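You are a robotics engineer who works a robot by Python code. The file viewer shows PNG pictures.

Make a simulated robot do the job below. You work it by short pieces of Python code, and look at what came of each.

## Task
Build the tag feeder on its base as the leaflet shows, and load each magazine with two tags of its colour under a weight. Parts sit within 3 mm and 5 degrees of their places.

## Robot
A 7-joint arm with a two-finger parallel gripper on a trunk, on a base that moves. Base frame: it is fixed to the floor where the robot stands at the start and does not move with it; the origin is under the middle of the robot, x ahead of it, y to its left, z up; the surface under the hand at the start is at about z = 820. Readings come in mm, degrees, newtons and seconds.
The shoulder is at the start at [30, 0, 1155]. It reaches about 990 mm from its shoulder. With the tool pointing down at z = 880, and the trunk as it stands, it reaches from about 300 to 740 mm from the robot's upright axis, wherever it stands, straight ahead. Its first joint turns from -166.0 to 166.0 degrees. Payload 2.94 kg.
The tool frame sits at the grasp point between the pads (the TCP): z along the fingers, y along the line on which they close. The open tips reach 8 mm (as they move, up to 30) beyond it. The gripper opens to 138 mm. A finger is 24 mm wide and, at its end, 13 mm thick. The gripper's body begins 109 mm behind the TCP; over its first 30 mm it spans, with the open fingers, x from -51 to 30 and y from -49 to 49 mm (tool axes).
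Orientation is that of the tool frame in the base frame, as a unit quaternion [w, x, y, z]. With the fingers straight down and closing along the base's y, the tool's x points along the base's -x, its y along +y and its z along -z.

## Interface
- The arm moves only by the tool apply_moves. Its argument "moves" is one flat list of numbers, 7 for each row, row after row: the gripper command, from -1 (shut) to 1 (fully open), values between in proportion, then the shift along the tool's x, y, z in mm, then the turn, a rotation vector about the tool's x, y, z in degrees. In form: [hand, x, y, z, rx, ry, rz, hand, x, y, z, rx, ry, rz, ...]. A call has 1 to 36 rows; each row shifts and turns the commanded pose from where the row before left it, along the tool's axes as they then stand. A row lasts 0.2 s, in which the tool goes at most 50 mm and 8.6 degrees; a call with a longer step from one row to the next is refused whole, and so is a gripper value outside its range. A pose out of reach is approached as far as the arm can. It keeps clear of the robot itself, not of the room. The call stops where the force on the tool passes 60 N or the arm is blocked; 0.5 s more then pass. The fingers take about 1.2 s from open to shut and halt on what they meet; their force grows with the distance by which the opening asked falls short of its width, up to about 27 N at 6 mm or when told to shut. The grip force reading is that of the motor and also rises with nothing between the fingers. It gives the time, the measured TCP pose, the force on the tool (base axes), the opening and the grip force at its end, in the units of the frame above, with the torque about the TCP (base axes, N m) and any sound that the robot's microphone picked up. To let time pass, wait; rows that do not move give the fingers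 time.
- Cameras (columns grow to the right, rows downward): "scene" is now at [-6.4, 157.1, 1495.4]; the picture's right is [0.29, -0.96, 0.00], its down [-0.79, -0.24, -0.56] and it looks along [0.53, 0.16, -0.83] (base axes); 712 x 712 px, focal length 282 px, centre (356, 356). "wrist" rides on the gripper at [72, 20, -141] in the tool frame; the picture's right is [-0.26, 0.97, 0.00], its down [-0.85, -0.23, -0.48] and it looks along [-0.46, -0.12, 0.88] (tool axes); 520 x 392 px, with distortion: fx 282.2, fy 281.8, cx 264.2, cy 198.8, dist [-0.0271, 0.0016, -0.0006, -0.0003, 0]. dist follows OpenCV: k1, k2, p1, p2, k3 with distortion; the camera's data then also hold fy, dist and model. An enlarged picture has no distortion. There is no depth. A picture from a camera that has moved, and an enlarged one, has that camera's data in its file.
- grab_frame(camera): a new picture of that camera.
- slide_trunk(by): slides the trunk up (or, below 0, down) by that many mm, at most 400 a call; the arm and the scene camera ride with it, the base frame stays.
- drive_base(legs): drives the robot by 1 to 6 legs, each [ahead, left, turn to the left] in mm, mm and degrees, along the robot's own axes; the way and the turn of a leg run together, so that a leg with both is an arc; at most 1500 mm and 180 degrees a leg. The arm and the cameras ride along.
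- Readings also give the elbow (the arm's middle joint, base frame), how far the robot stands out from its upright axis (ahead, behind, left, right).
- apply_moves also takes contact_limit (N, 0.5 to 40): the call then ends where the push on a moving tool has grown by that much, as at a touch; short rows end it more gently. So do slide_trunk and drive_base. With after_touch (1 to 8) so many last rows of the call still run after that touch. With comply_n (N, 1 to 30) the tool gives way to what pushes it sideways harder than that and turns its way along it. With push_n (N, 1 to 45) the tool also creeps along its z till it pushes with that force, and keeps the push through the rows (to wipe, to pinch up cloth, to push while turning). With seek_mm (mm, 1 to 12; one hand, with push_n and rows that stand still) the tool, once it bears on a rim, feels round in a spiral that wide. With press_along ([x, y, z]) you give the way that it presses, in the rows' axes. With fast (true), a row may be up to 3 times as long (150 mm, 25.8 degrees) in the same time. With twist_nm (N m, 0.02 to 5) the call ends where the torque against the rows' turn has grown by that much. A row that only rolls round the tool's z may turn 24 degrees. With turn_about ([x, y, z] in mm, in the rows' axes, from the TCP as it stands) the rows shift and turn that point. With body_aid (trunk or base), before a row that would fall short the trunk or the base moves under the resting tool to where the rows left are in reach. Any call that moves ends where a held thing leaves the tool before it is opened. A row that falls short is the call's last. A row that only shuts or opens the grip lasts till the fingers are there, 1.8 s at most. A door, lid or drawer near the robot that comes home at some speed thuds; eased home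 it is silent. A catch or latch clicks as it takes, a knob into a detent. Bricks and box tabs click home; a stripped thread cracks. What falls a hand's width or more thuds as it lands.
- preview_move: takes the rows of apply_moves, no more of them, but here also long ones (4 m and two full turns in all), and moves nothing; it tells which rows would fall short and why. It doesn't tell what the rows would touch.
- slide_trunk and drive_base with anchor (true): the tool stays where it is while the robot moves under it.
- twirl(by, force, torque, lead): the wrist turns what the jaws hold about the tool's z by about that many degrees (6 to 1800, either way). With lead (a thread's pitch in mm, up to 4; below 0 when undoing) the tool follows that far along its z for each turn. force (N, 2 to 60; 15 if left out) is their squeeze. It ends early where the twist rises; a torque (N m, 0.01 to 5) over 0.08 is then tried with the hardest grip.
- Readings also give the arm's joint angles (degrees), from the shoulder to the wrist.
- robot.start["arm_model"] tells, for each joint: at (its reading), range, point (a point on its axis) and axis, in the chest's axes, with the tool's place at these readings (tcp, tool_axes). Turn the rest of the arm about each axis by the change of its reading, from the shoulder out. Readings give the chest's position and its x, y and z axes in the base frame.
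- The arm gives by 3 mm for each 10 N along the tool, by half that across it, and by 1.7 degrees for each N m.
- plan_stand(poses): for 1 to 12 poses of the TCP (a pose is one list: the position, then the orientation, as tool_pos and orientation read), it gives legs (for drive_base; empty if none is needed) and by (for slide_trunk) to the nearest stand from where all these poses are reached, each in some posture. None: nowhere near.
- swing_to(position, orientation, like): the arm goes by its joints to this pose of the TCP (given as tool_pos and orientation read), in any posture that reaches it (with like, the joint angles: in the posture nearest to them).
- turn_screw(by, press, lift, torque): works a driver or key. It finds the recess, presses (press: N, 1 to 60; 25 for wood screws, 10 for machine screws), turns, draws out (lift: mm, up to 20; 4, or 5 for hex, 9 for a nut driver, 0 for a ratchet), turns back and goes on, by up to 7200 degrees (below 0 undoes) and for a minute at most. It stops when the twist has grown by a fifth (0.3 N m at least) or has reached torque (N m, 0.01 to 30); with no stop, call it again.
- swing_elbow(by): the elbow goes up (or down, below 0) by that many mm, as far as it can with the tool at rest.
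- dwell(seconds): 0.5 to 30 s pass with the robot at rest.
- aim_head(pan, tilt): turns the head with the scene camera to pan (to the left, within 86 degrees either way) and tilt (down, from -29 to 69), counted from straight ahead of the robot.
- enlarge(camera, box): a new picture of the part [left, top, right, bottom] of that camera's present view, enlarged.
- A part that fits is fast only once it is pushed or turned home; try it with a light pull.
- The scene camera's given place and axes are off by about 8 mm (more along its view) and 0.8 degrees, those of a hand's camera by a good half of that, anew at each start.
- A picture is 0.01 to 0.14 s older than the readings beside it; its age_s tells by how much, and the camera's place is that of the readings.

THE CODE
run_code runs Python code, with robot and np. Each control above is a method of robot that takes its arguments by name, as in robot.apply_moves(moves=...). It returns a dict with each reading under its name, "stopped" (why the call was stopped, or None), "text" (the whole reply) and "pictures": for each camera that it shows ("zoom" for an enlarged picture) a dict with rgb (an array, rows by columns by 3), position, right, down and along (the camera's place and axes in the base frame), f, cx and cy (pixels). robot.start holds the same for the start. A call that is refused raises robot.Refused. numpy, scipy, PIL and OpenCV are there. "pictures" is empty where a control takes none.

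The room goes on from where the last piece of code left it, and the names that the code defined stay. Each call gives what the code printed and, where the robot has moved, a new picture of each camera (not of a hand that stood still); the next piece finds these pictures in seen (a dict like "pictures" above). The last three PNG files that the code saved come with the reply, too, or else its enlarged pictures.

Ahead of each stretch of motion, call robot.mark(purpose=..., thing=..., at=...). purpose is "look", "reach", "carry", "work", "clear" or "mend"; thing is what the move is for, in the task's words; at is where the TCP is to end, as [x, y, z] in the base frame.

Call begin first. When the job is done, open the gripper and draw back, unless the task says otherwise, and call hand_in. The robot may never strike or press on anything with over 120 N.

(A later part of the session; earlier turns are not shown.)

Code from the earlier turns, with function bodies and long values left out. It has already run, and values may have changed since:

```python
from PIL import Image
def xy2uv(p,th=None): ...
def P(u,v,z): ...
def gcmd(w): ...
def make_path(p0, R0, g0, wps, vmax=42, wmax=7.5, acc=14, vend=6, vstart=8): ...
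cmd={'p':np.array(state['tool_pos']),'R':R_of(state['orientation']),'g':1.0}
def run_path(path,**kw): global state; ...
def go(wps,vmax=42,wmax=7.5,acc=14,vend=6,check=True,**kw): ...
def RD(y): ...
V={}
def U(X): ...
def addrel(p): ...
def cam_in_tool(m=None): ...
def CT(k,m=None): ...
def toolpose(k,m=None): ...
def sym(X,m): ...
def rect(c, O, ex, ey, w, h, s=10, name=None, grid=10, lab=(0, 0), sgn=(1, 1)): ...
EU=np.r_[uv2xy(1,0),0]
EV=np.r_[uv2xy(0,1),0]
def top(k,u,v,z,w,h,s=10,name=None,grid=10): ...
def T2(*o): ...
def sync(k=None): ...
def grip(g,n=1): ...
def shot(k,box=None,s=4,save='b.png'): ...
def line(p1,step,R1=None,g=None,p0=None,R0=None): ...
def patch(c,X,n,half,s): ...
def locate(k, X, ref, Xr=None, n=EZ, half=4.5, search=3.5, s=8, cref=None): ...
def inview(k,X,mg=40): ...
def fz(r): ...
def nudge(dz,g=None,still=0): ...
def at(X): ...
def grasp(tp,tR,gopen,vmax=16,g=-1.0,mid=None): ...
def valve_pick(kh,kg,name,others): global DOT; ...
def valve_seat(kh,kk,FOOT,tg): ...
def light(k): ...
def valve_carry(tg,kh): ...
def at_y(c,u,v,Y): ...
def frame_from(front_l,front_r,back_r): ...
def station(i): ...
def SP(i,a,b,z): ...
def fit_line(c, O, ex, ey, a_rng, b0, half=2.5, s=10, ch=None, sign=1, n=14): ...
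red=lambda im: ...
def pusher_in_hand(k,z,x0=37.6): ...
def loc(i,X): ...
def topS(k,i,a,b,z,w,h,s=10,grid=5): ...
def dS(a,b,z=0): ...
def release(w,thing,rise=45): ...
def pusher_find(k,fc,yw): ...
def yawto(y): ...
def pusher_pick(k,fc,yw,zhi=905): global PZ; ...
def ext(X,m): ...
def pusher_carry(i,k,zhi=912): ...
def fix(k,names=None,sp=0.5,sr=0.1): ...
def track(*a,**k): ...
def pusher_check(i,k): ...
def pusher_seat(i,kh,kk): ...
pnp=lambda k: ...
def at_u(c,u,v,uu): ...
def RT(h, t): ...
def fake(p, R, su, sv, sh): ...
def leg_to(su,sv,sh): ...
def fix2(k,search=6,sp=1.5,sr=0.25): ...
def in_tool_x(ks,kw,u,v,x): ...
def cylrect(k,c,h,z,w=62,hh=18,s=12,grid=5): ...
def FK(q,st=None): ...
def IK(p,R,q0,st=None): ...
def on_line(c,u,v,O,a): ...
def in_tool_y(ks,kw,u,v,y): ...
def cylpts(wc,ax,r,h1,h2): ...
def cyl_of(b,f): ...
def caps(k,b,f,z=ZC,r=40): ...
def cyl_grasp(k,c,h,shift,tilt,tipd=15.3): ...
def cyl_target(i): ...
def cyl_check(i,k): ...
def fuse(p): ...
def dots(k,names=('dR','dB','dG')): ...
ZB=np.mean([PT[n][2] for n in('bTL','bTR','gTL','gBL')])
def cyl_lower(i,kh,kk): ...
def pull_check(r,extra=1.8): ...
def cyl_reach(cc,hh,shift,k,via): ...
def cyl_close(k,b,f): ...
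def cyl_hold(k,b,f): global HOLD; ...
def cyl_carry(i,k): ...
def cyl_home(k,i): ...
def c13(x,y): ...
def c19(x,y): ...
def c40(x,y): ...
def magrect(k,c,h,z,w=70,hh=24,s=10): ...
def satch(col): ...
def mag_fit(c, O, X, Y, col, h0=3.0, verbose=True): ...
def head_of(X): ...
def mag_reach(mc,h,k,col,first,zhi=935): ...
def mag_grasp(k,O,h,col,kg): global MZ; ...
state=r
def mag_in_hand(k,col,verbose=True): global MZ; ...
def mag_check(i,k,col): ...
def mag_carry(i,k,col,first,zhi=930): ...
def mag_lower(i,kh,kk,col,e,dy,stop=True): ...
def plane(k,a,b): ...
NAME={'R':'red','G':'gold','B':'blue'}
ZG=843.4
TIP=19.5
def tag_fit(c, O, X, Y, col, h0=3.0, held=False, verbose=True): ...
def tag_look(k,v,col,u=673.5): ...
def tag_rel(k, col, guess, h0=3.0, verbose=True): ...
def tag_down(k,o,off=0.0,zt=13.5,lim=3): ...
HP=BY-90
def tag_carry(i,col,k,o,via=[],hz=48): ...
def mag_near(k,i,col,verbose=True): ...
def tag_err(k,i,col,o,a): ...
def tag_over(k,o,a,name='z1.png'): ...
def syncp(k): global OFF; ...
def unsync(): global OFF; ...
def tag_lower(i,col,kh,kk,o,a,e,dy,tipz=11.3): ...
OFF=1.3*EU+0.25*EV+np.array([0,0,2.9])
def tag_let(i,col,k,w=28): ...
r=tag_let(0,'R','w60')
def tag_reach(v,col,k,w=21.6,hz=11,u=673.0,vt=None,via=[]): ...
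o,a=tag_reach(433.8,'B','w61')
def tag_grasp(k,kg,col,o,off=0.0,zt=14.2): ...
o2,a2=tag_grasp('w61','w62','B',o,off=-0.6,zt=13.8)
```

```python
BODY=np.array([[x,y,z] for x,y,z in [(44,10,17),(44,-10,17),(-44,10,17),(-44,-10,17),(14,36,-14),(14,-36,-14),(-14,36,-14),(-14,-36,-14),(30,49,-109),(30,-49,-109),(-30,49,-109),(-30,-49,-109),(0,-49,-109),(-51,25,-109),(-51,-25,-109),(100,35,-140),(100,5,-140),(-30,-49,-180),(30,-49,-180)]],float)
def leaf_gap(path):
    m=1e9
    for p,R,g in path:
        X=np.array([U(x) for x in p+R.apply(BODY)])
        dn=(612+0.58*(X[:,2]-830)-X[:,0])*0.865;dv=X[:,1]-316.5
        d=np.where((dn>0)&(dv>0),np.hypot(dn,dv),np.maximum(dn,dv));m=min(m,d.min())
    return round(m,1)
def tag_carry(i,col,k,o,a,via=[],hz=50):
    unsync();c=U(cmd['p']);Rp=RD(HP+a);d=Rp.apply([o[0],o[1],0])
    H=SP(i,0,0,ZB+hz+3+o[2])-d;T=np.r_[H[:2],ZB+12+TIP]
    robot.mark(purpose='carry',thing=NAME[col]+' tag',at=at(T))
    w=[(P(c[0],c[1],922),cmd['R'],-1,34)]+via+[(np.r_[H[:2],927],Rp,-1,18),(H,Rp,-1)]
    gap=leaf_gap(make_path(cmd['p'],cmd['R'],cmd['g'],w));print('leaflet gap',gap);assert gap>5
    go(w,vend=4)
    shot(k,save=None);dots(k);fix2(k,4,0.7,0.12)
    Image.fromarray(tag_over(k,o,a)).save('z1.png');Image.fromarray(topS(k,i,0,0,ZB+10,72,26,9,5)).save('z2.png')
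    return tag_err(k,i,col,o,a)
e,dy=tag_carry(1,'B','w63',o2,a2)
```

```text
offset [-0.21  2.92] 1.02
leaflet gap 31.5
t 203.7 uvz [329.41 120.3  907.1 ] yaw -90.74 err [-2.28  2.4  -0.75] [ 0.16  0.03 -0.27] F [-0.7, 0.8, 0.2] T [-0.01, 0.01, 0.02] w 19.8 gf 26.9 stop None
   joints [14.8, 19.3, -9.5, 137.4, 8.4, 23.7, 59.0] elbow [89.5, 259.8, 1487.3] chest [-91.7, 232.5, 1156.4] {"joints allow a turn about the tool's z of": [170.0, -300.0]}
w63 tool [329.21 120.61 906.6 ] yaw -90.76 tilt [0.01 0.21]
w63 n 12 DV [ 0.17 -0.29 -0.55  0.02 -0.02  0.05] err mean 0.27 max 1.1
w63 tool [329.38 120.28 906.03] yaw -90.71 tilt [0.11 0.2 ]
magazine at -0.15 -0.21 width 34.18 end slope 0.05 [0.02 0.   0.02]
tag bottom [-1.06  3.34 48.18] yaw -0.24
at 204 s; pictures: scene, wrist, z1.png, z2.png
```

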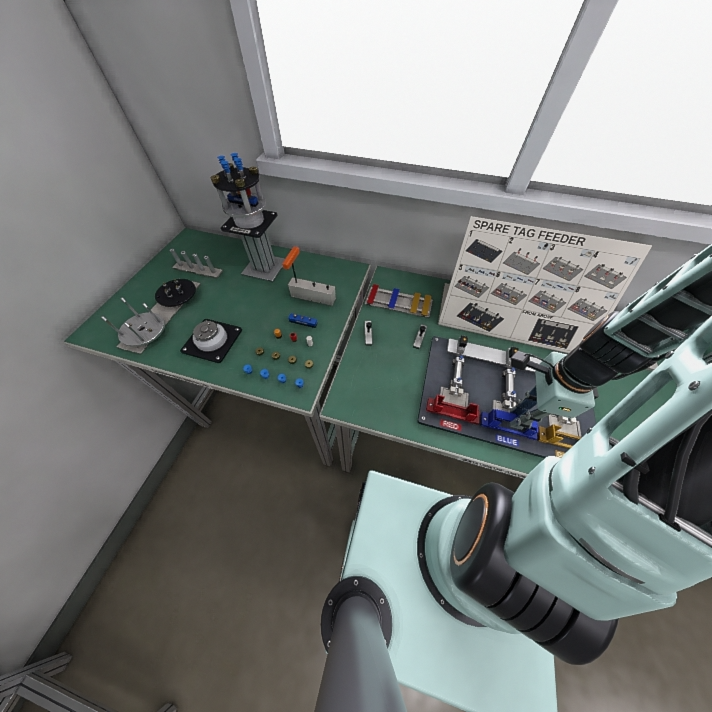

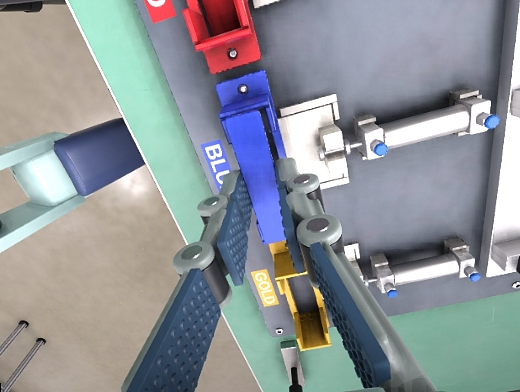

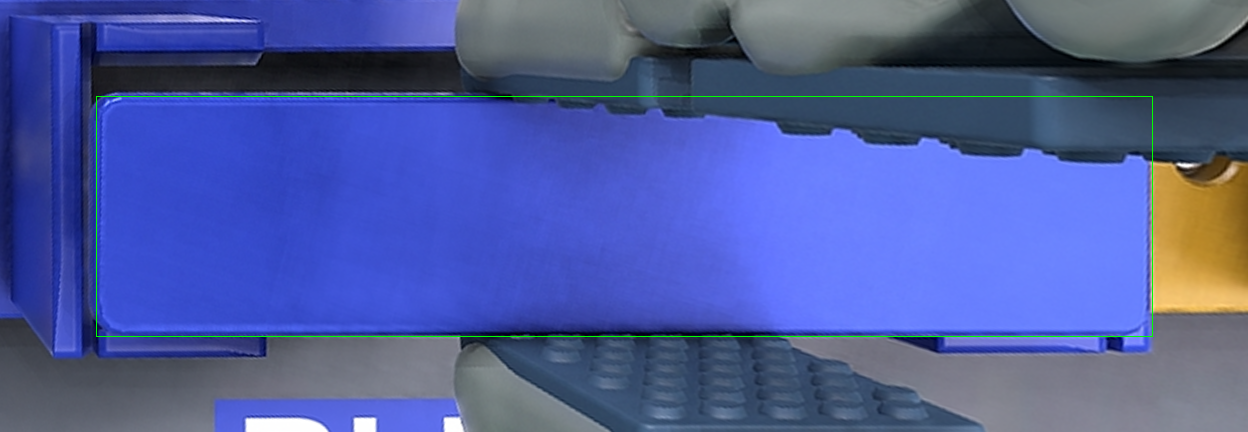

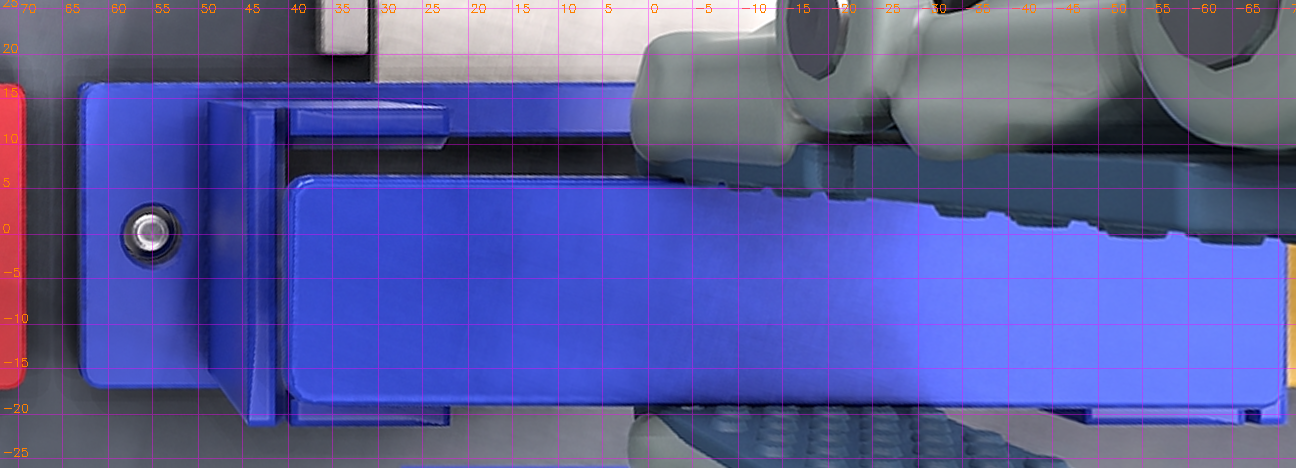

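```python
BIAS=-0.7*EU+2.1*EV
def unsync():
    global OFF
    print('offset',xy2uv(OFF),round(OFF[2],2));cmd['p']=cmd['p']-(OFF-BIAS);OFF=BIAS.copy()
def tag_put(i,col,kh,k1,k2,o,a,e,dy,tipz=12.2,zf=3):
    e2,dy2=tag_lower(i,col,kh,k1,o,a,e,dy,tipz)
    if state['stopped'] or np.abs(e2[:2]).max()>1.3 or e2[2]>16.5: print('not released');return
    tag_let(i,col,k2);Image.fromarray(topS(k2,i,0,0,ZB+zf,72,22,9,5)).save('z2.png')
tag_put(1,'B','w63','w64','w65',o2,a2,e,dy)
```

```text
t 206.5 uvz [330.5  115.62 873.2 ] yaw -90.64 err [ 0.58 -1.18  1.23] [0.16 0.03 0.06] F [-0.2, 0.0, -0.2] T [0.01, 0.02, 0.03] w 19.8 gf 27.0 stop None
   joints [17.4, 25.3, -7.3, 137.0, 10.8, 18.1, 56.2] elbow [120.2, 252.1, 1465.9] chest [-91.7, 232.4, 1156.4] {"joints allow a turn about the tool's z of": [170.0, -300.0]}
w64 tool [330.54 116.36 873.09] yaw -90.68 tilt [0.02 0.19]
w64 n 3 DV [ 0.3  -0.22 -0.31 -0.   -0.03  0.03] err mean 0.28 max 0.4
w64 tool [330.84 116.   872.78] yaw -90.65 tilt [0.12 0.15]
magazine at -0.15 -0.32 width 34.05 end slope 0.24 [0.01 0.01 0.01]
tag bottom [ 0.43 -0.84 14.93] yaw -0.19
t 207.0 uvz [330.32 115.7  873.3 ] yaw -90.74 err [ 0.38 -1.18  1.33] [ 0.19 -0.13 -0.03] F [-0.1, 1.0, -0.1] T [0.0, 0.03, 0.0] w 27.5 gf 0.0 stop None
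   joints [17.4, 25.3, -7.3, 137.0, 10.8, 18.1, 56.2] elbow [120.2, 252.1, 1465.9] chest [-91.9, 232.4, 1156.4] {'mean force': [0.04, -0.01, -0.28], "joints allow a turn about the tool's z of": [170.0, -300.0]}
w65 tool [330.4  116.38 873.18] yaw -90.73 tilt [0.11 0.21]
w65 n 3 DV [ 0.18  0.    0.13  0.   -0.02 -0.03] err mean 1.61 max 2.5
w65 tool [330.57 116.31 873.32] yaw -90.76 tilt [0.2  0.14]
at 207 s; pictures: scene, wrist, z1.png, z2.png
```

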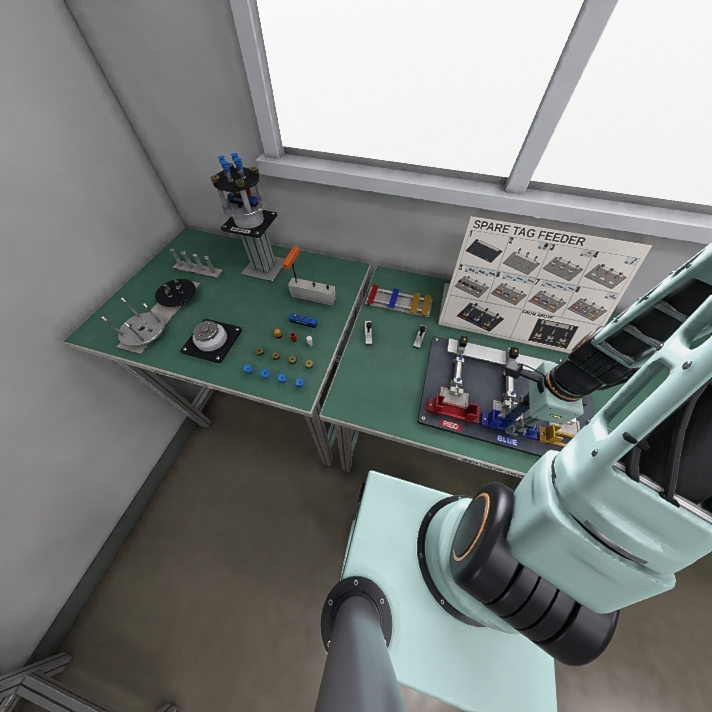

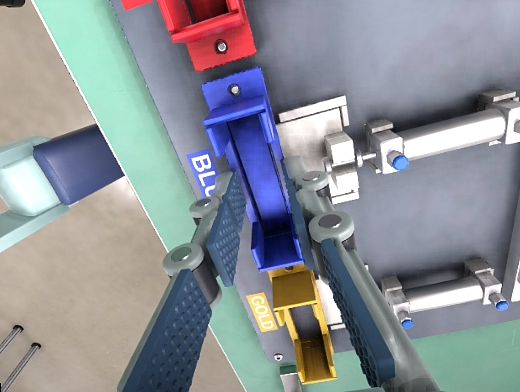

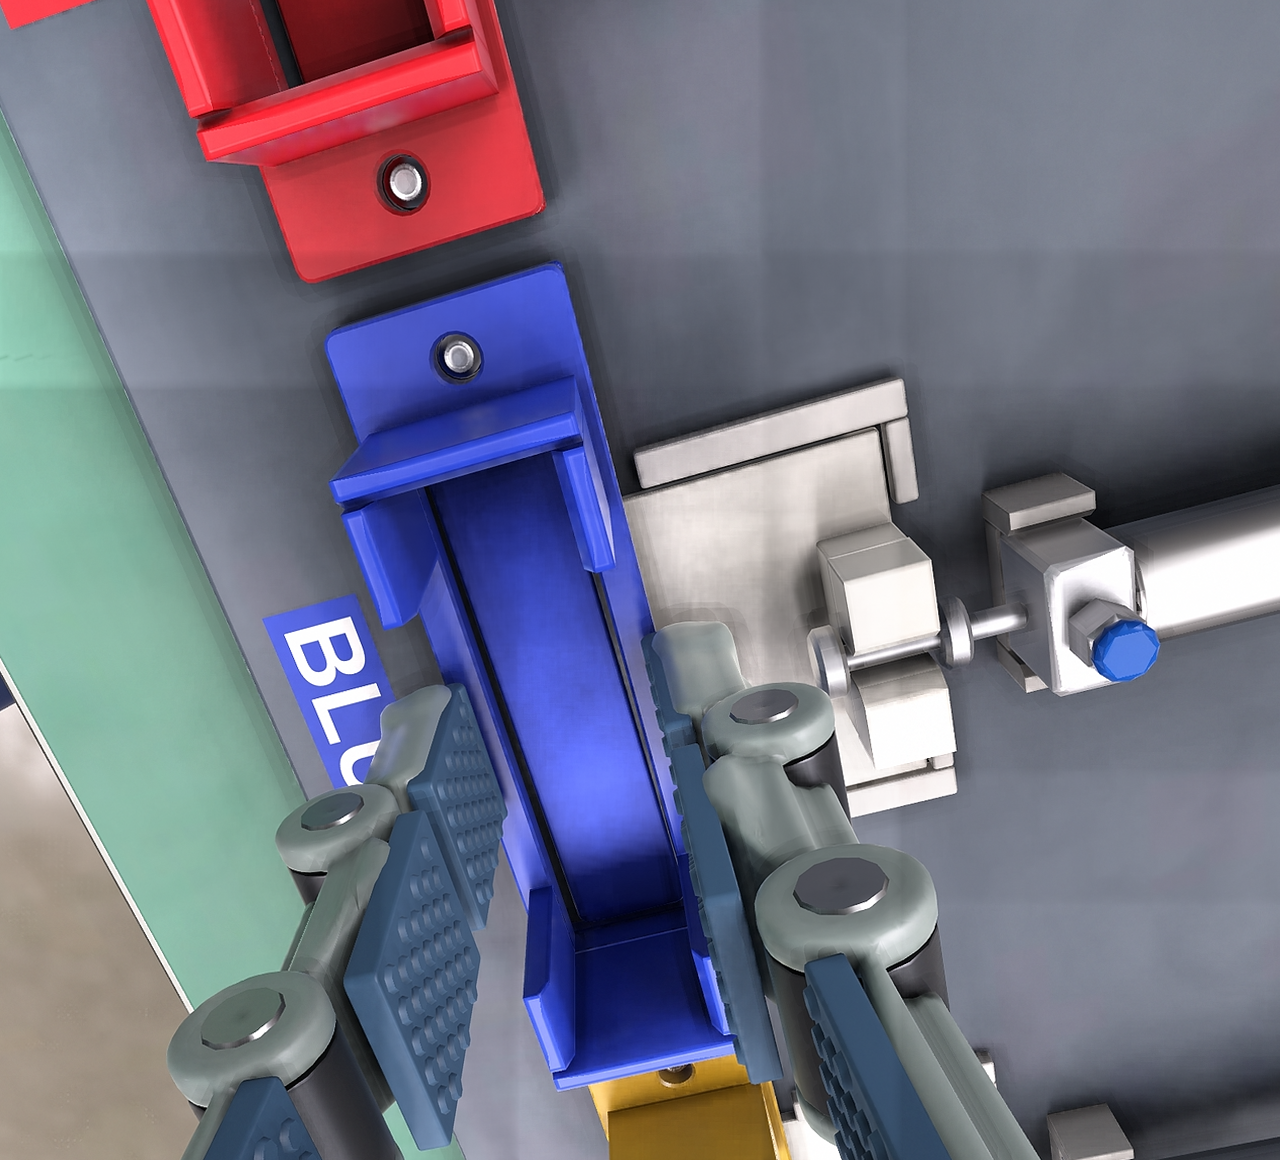

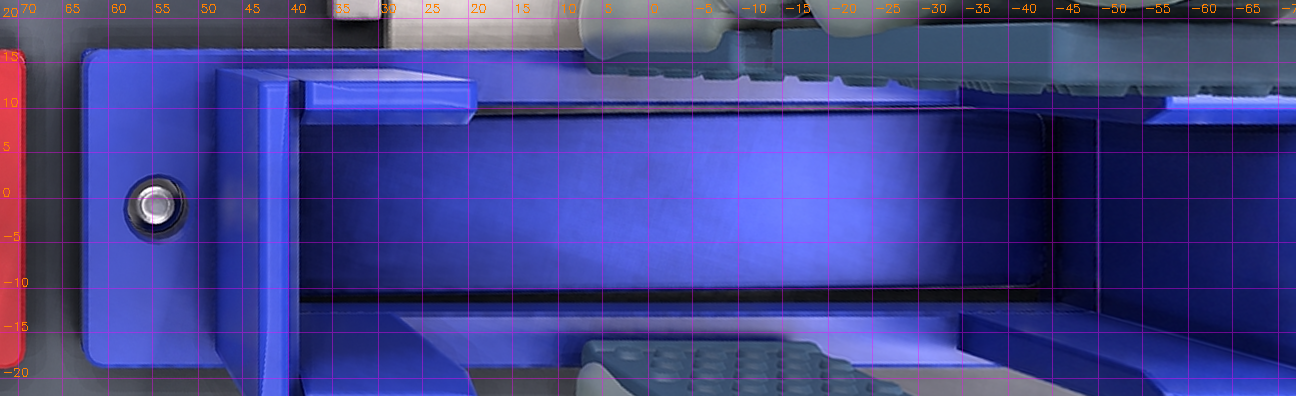

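```python
def tag_reach(v,col,k,w=21.6,hz=11,u=673.0,vt=None,via=[]):
    unsync();c=U(cmd['p']);T=P(u,v,ZG-6+TIP);robot.mark(purpose='reach',thing=NAME[col]+' tag',at=at(T))
    wp=[(P(c[0],c[1],928),cmd['R'],cmd['g'],22)]+via+[(P(u,v,918),RD(-0.35),gcmd(w),24),(P(u,v,ZG-1.2+TIP+hz),RD(-0.35),gcmd(w))]
    gap=leaf_gap(make_path(cmd['p'],cmd['R'],cmd['g'],wp));print('leaflet gap',gap);assert gap>5
    go(wp,vend=4)
    shot(k,save=None);p,R=toolpose(k)
    o,a=tag_rel(k,col,R.inv().apply(P(673,v if vt is None else vt,ZG-1.3)-p));print('tag at',U(p+R.apply(o)))
    t=np.radians(a);Image.fromarray(rect(CT(k),o,[np.sin(t),-np.cos(t),0],[np.cos(t),np.sin(t),0],55,50,7,None,5)).save('z1.png')
    return o,a
o,a=tag_reach(399.3,'G','w66')
```

```text
offset [-1.22  3.07] -1.83
leaflet gap 9.6
t 210.9 uvz [671.34 400.69 874.9 ] yaw -0.24 err [-2.07  0.65  2.2 ] [ 0.27 -0.18  0.11] F [-0.4, 0.3, 0.7] T [-0.02, -0.02, 0.0] w 22.0 gf 0.1 stop None
   joints [-7.6, 62.8, 12.4, 58.0, -12.6, 60.0, 19.8] elbow [225.1, 415.8, 1292.6] chest [-91.9, 232.4, 1156.5] {"joints allow a turn about the tool's z of": [170.0, -210.0]}
w66 tool [671.46 401.32 875.17] yaw -0.3 tilt [0.18 0.31]
length 87.8 width 19.81 slopes [ 0.15 -0.05  0.23] fit [0.03 0.01 0.02 0.02 0.01] turned 0.0
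tag in tool [ 0.27 -2.57 32.16] angle -0.0
tag at [671.33 398.88 843.  ]
at 211 s; pictures: scene, wrist, z1.png
```

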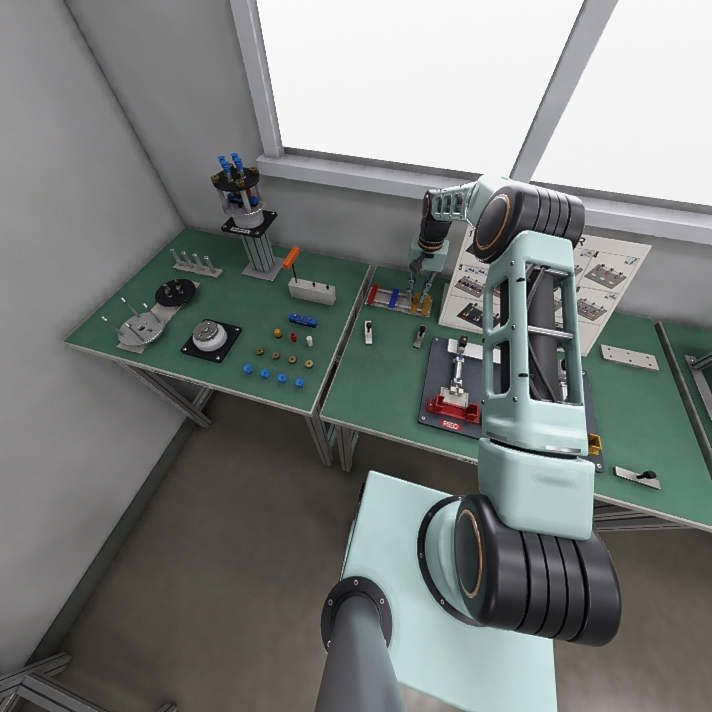

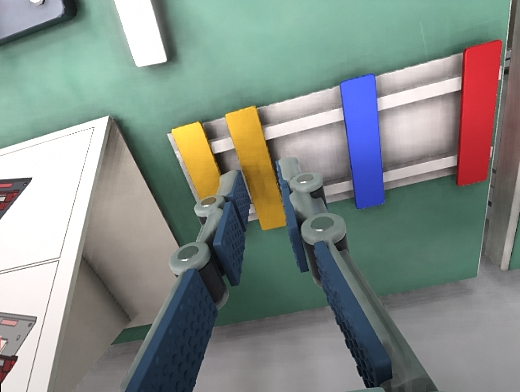

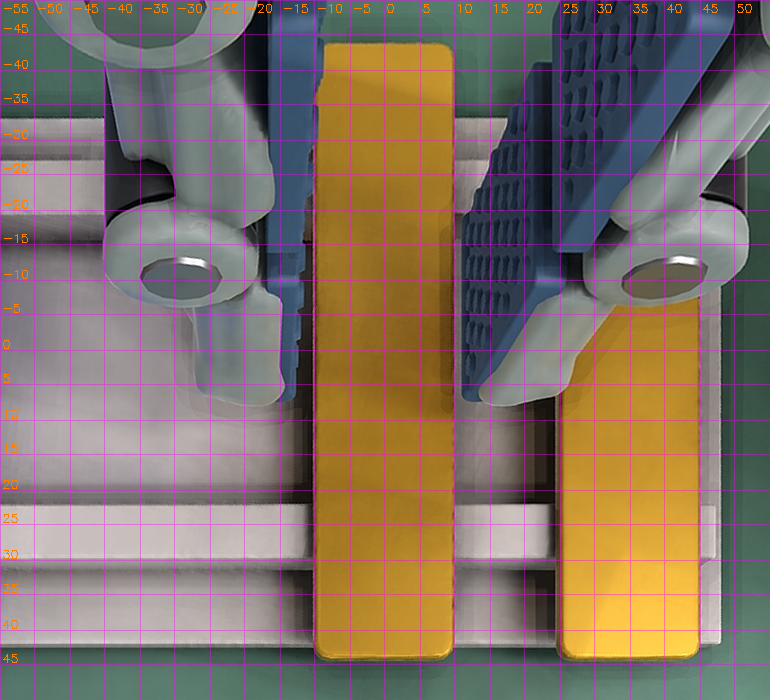

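```python
o2,a2=tag_grasp('w66','w67','G',o,off=-0.5,zt=13.8)
```

```text
t 213.0 uvz [671.91 398.94 856.5 ] yaw -0.35 err [ 0.7  -0.19 -0.3 ] [ 0.4  -0.27 -0.05] F [0.1, 0.7, 0.1] T [-0.03, 0.01, -0.02] w 22.0 gf 0.1 stop None
   joints [-7.6, 64.4, 12.1, 58.1, -12.7, 58.3, 19.7] elbow [226.1, 416.8, 1281.2] chest [-91.9, 232.4, 1156.5] {"joints allow a turn about the tool's z of": [170.0, -210.0]}
w67 tool [672.87 399.33 856.7 ] yaw -0.38 tilt [0.21 0.4 ]
before grip [ 0.17 -0.11 13.67] -0.08
t 213.6 uvz [671.91 398.94 856.3 ] yaw -0.35 err [ 0.7  -0.19 -0.5 ] [ 0.4  -0.27 -0.05] F [-0.1, 0.0, 0.2] T [0.0, 0.03, 0.0] w 20.0 gf 27.1 stop None
   joints [-7.6, 64.4, 12.1, 58.2, -12.7, 58.3, 19.7] elbow [226.1, 416.8, 1281.2] chest [-91.8, 232.4, 1156.5] {'mean force': [0.61, -0.36, 0.38], "joints allow a turn about the tool's z of": [170.0, -210.0]}
w67 tool [672.83 399.34 856.55] yaw -0.38 tilt [0.21 0.4 ]
length 87.8 width 19.83 slopes [0.14 0.03 0.24] fit [0.03 0.01 0.02 0.02 0.02] turned -0.0
tag in tool [ 0.15 -0.14 13.56] angle -0.08
at 214 s; pictures: scene, wrist, z1.png
```

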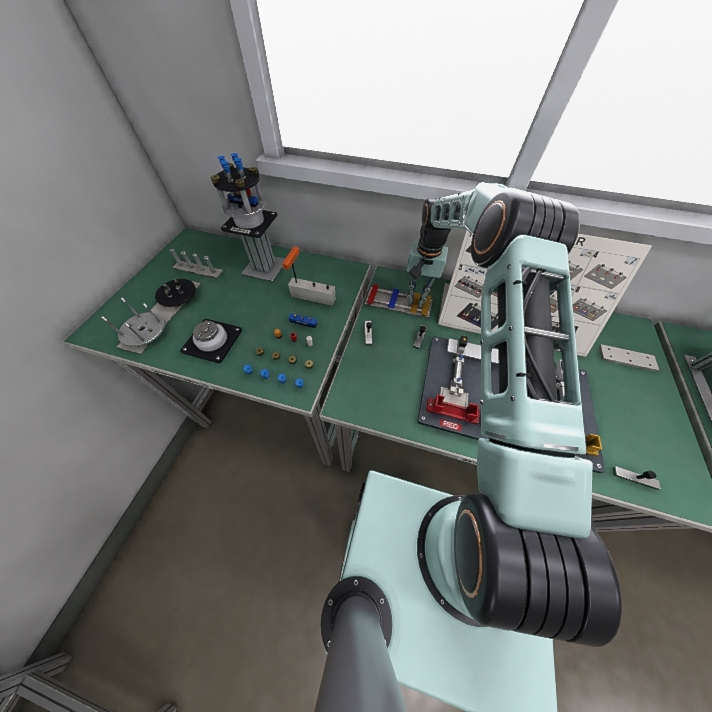

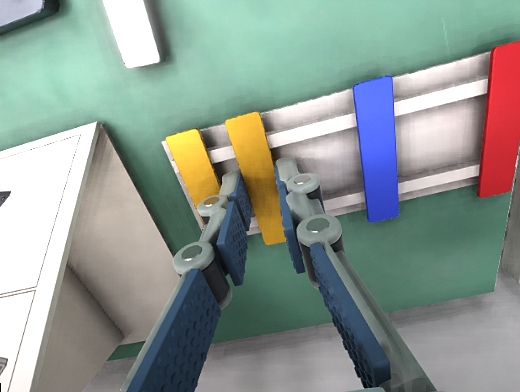

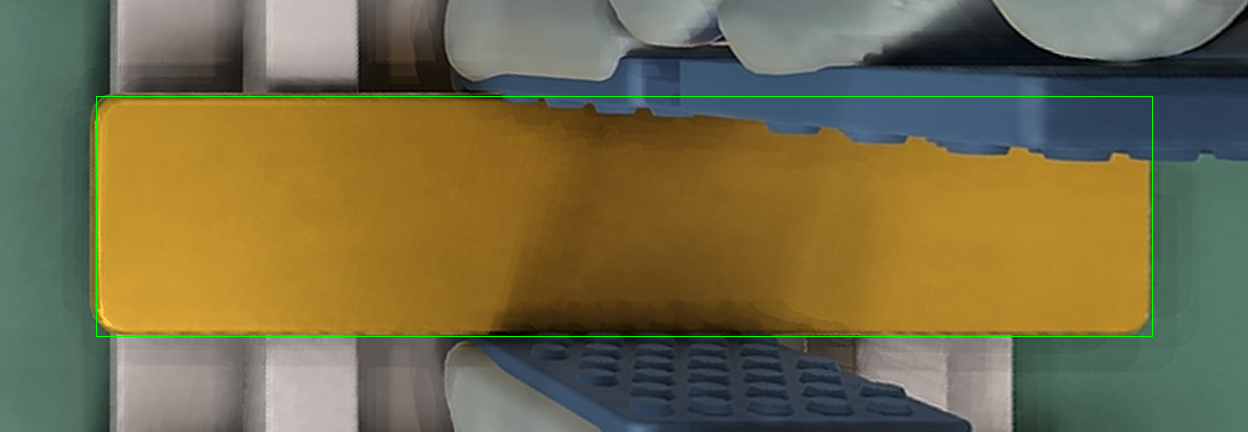

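```python
e,dy=tag_carry(2,'G','w68',o2,a2,via=[(P(560,335,927),RD(-21),-1,70)])
```

```text
offset [-2.24  4.12] 2.47
leaflet gap 29.6
t 217.7 uvz [328.77 -14.52 906.  ] yaw -90.23 err [-0.96 -0.58 -0.83] [ 0.19 -0.13  0.16] F [0.5, 0.6, 0.1] T [-0.02, 0.0, 0.01] w 20.0 gf 27.2 stop None
   joints [32.2, 26.7, -10.9, 123.8, 9.9, 30.3, 39.6] elbow [123.9, 203.8, 1462.9] chest [-91.7, 232.4, 1156.4] {"joints allow a turn about the tool's z of": [180.0, -280.0]}
w68 tool [328.87 -14.07 906.33] yaw -90.29 tilt [0.1  0.17]
w68 n 5 DV [ 0.51  0.02 -0.18  0.   -0.05 -0.01] err mean 0.2 max 0.2
w68 tool [329.46 -14.29 906.16] yaw -90.3 tilt [0.21 0.1 ]
magazine at 0.06 -0.37 width 34.32 end slope 0.12 [0.02 0.   0.11]
tag bottom [-0.42  0.47 49.33] yaw 0.09
at 218 s; pictures: scene, wrist, z1.png, z2.png
```

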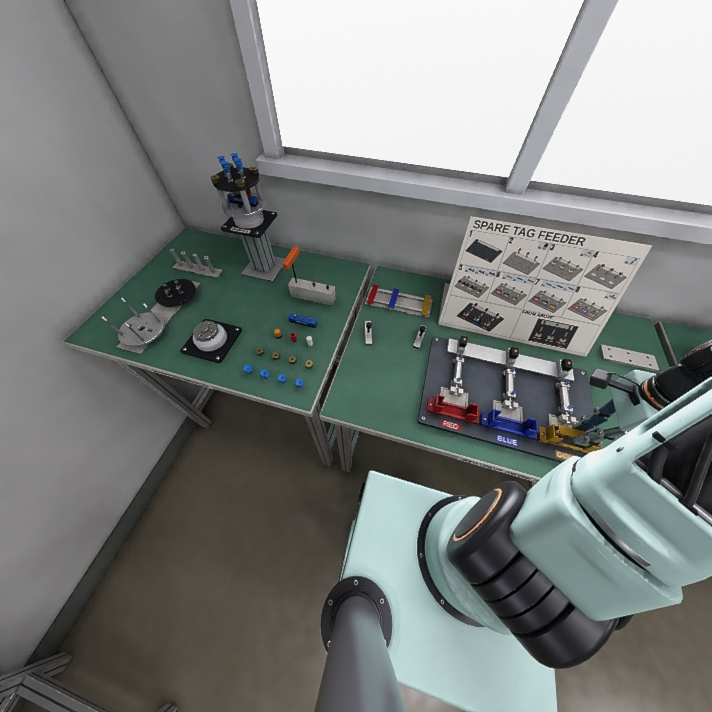

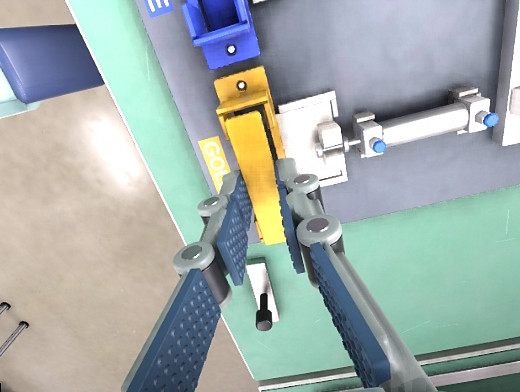

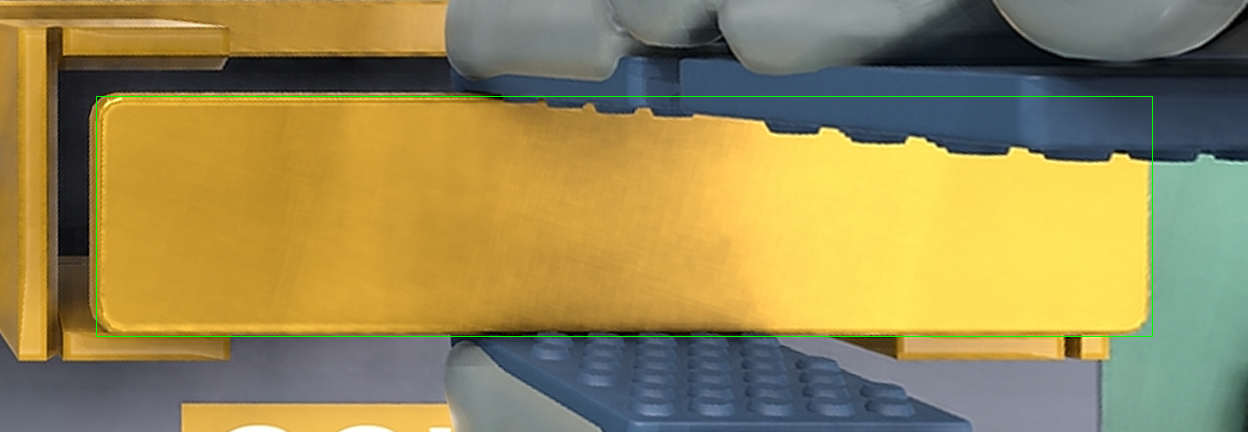

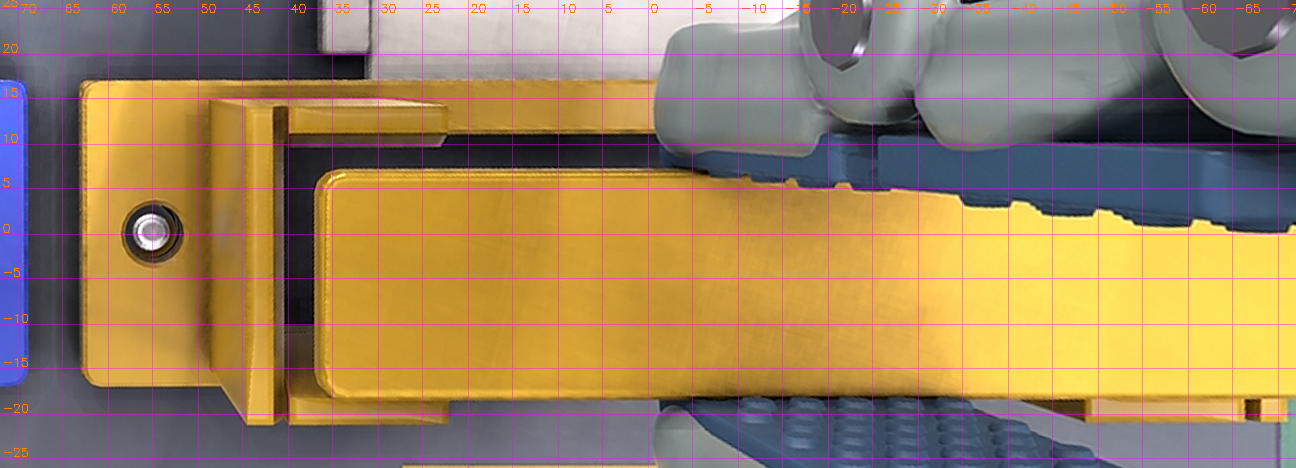

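```python
tag_put(2,'G','w68','w69','w70',o2,a2,e*np.array([0.7,0.7,1]),dy)
```

```text
t 220.4 uvz [330.87 -14.42 872.4 ] yaw -90.07 err [0.95 0.61 0.43] [ 0.19 -0.13  0.23] F [0.6, 0.7, 0.1] T [0.02, 0.0, -0.04] w 20.0 gf 27.3 stop None
   joints [33.4, 31.5, -9.3, 123.7, 11.7, 25.5, 38.2] elbow [145.2, 194.0, 1446.3] chest [-91.7, 232.4, 1156.4] {"joints allow a turn about the tool's z of": [180.0, -280.0]}
w69 tool [330.62 -13.55 872.84] yaw -90.2 tilt [0.16 0.17]
w69 n 3 DV [ 0.37 -0.1  -0.24  0.   -0.03  0.02] err mean 0.4 max 0.6
w69 tool [331.02 -13.81 872.59] yaw -90.18 tilt [0.24 0.09]
magazine at 0.3 0.37 width 34.3 end slope 0.21 [0.01 0.01 0.05]
tag bottom [ 0.91  0.2  15.77] yaw 0.21
t 221.0 uvz [330.37 -14.32 872.4 ] yaw -90.07 err [0.45 0.51 0.43] [ 0.13 -0.22  0.23] F [-0.3, -0.1, -0.2] T [0.0, 0.0, -0.03] w 27.6 gf 0.1 stop None
   joints [33.5, 31.5, -9.3, 123.8, 11.7, 25.4, 38.1] elbow [145.2, 194.0, 1446.3] chest [-91.8, 232.4, 1156.4] {'mean force': [-0.02, -0.17, -0.18], "joints allow a turn about the tool's z of": [180.0, -280.0]}
w70 tool [329.96 -13.66 872.36] yaw -90.19 tilt [0.19 0.16]
w70 n 2 DV [ 0.4  -0.08 -0.11 -0.   -0.03  0.01] err mean 0.31 max 0.4
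w70 tool [330.39 -13.93 872.26] yaw -90.18 tilt [0.27 0.06]
at 221 s; pictures: scene, wrist, z1.png, z2.png
```

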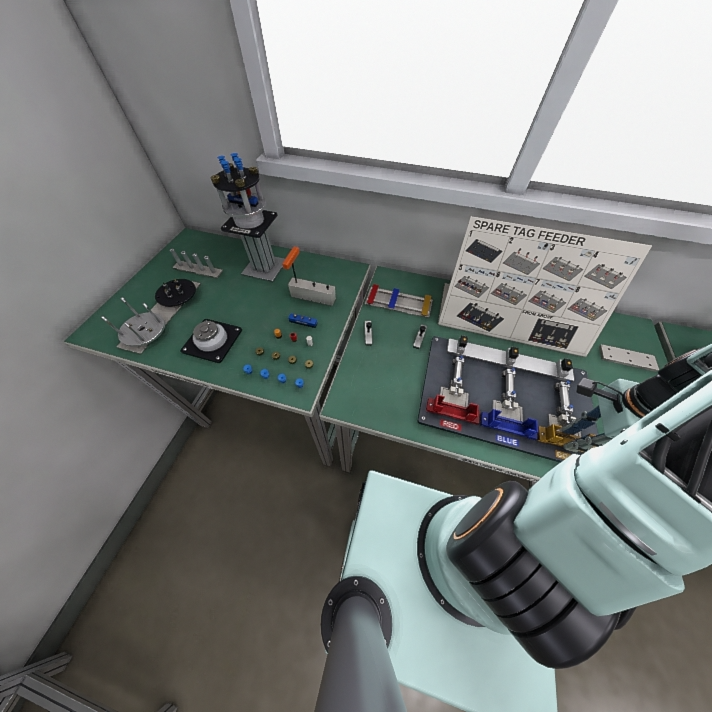

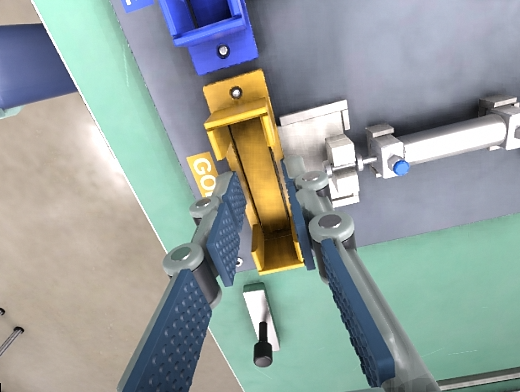

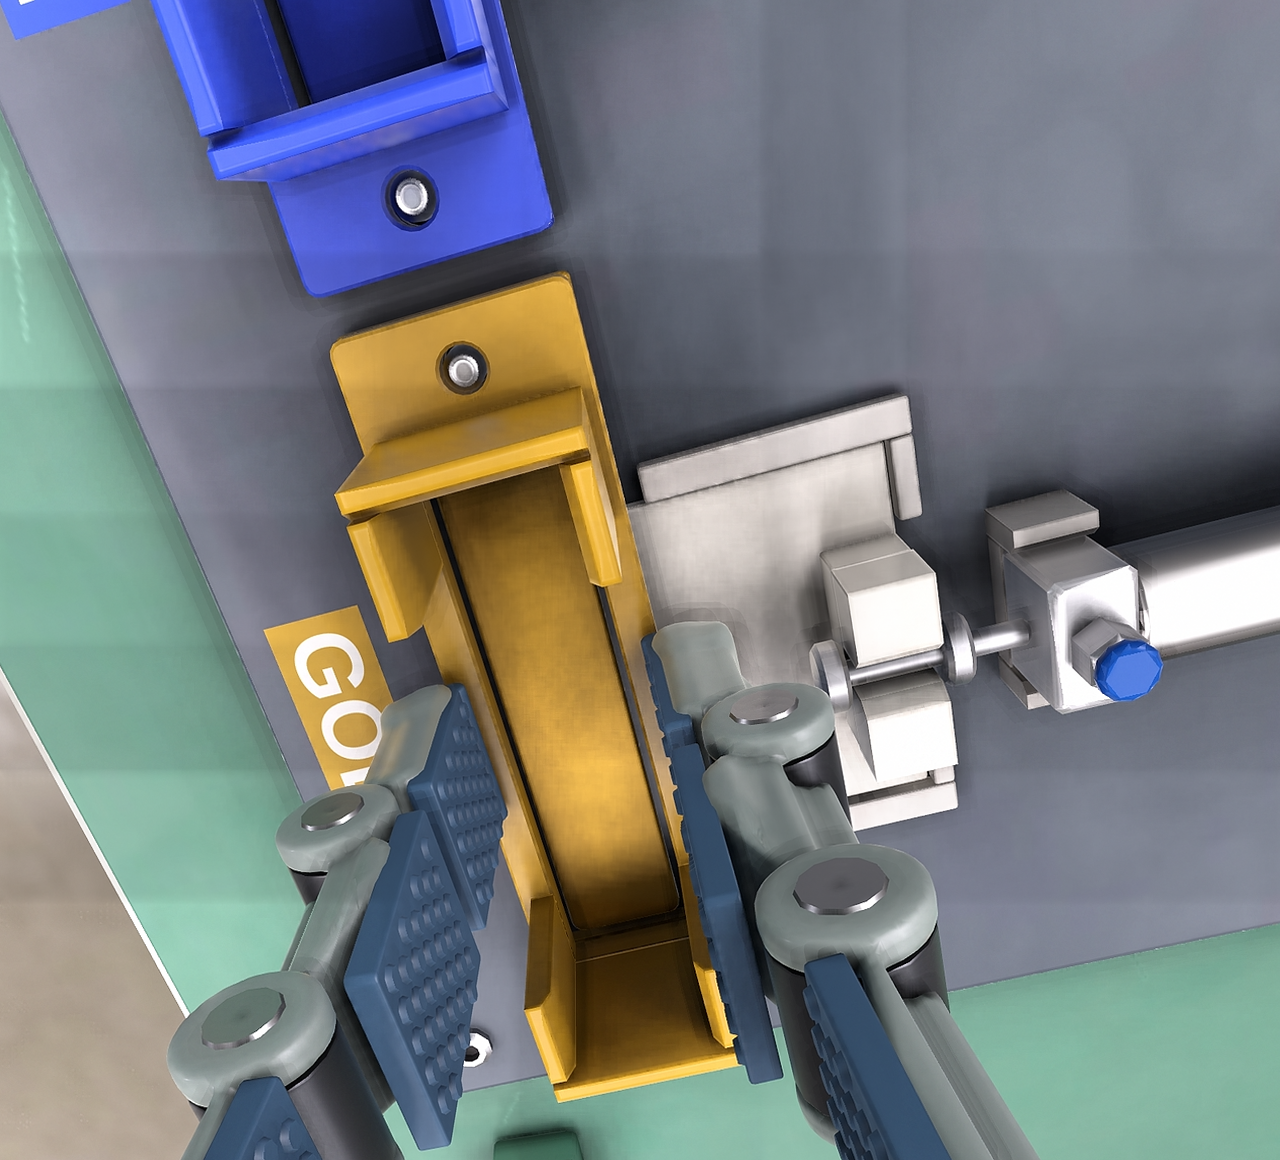

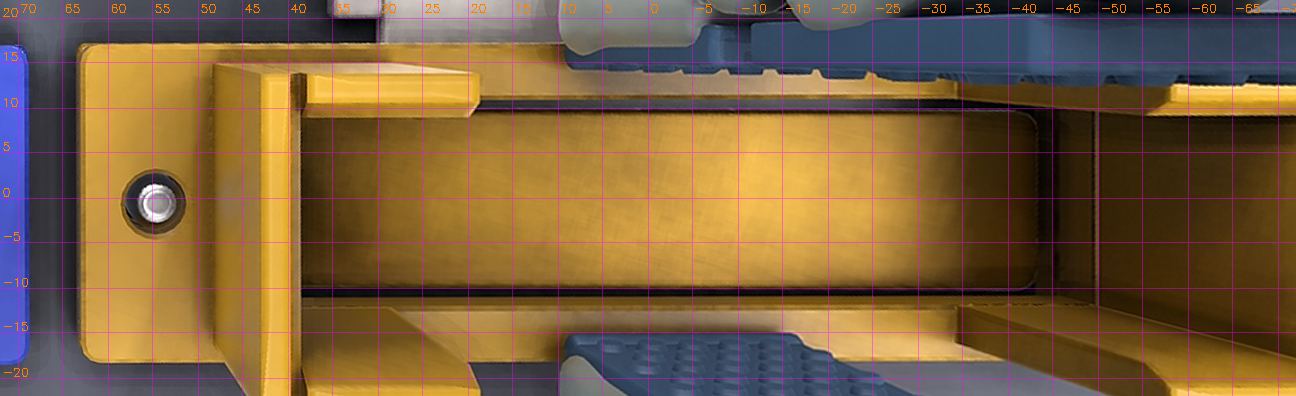

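```python
BIAS=-1.2*EU+3.0*EV
o,a=tag_reach(538.9,'R','w71',w=32,hz=-3.0,u=672.5)
```

```text
offset [-1.12  2.17] -0.67
leaflet gap 53.3
t 225.8 uvz [671.84 539.35 859.9 ] yaw -0.13 err [-0.78  0.17  1.2 ] [0.22 0.04 0.22] F [-0.5, -0.1, 0.1] T [0.0, 0.01, -0.01] w 31.8 gf 0.1 stop None
   joints [-21.5, 76.0, 11.4, 32.9, -11.5, 71.5, 28.0] elbow [189.5, 499.2, 1211.3] chest [-91.9, 232.3, 1156.3] {"joints allow a turn about the tool's z of": [150.0, -210.0]}
w71 tool [671.97 539.39 860.33] yaw -0.21 tilt [-0.04  0.29]
length 87.8 width 19.8 slopes [ 0.15 -0.11  0.11] fit [0.02 0.01 0.01 0.01 0.01] turned 0.0
tag in tool [-0.64 -1.54 18.51] angle -0.0
tag at [672.62 537.95 841.81]
at 226 s; pictures: scene, wrist, z1.png
```

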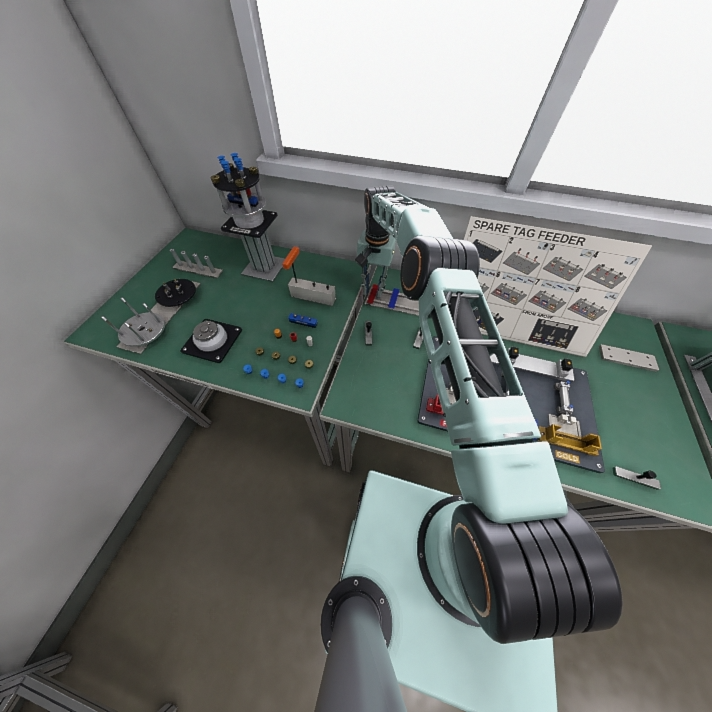

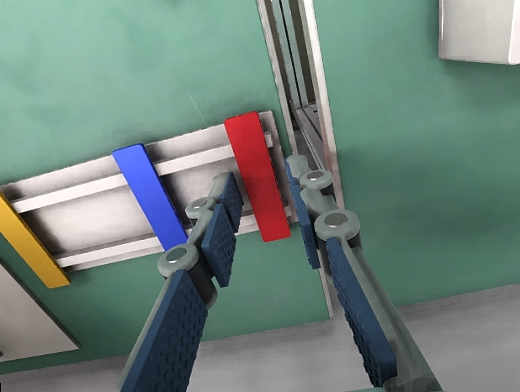

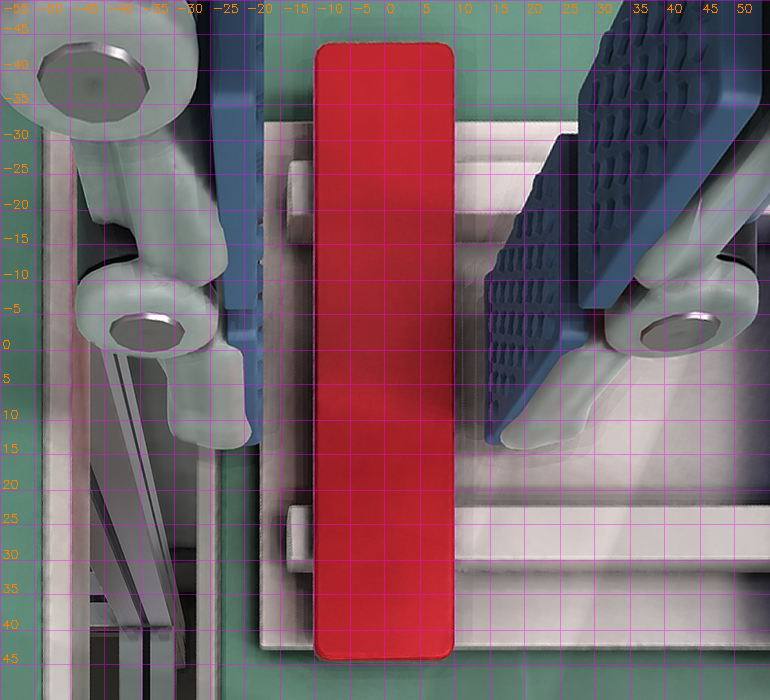

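```python
def tag_grip(k,kg,col,o,off=0.0,zt=13.8):
    syncp(k);p,R=toolpose(k);T=p+R.apply(o-[0,off,0])+[0,0,zt]
    r=run_path(line(T,2.0)+[(T,cmd['R'],cmd['g']),(T,cmd['R'],-1)])
    shot(kg,[160,40,400,280],save=None);o2,a2=tag_rel(kg,col,[0,0,zt])
    Image.fromarray(tag_over(kg,o2,a2)).save('z1.png');assert 17<r['width']<21.5
    return o2,a2
o2,a2=tag_grip('w71','w72','R',o,off=-0.3)
```

```text
t 227.4 uvz [673.15 538.06 855.9 ] yaw -0.24 err [0.55 0.02 0.29] [ 0.22  0.04 -0.03] F [0.0, -0.4, 0.4] T [0.0, 0.01, 0.01] w 19.7 gf 26.4 stop None
   joints [-21.3, 76.4, 11.3, 33.0, -11.5, 71.1, 27.8] elbow [187.4, 495.0, 1205.6] chest [-91.8, 232.4, 1156.3] {'mean force': [-0.03, -0.07, 0.02], "joints allow a turn about the tool's z of": [150.0, -210.0]}
w72 tool [673.15 537.91 856.1 ] yaw -0.28 tilt [-0.02  0.29]
length 87.8 width 19.8 slopes [ 0.16 -0.04  0.18] fit [0.02 0.01 0.01 0.01 0.01] turned 0.0
tag in tool [ 0.1  -0.15 13.34] angle -0.1
at 227 s; pictures: scene, wrist, z1.png
```

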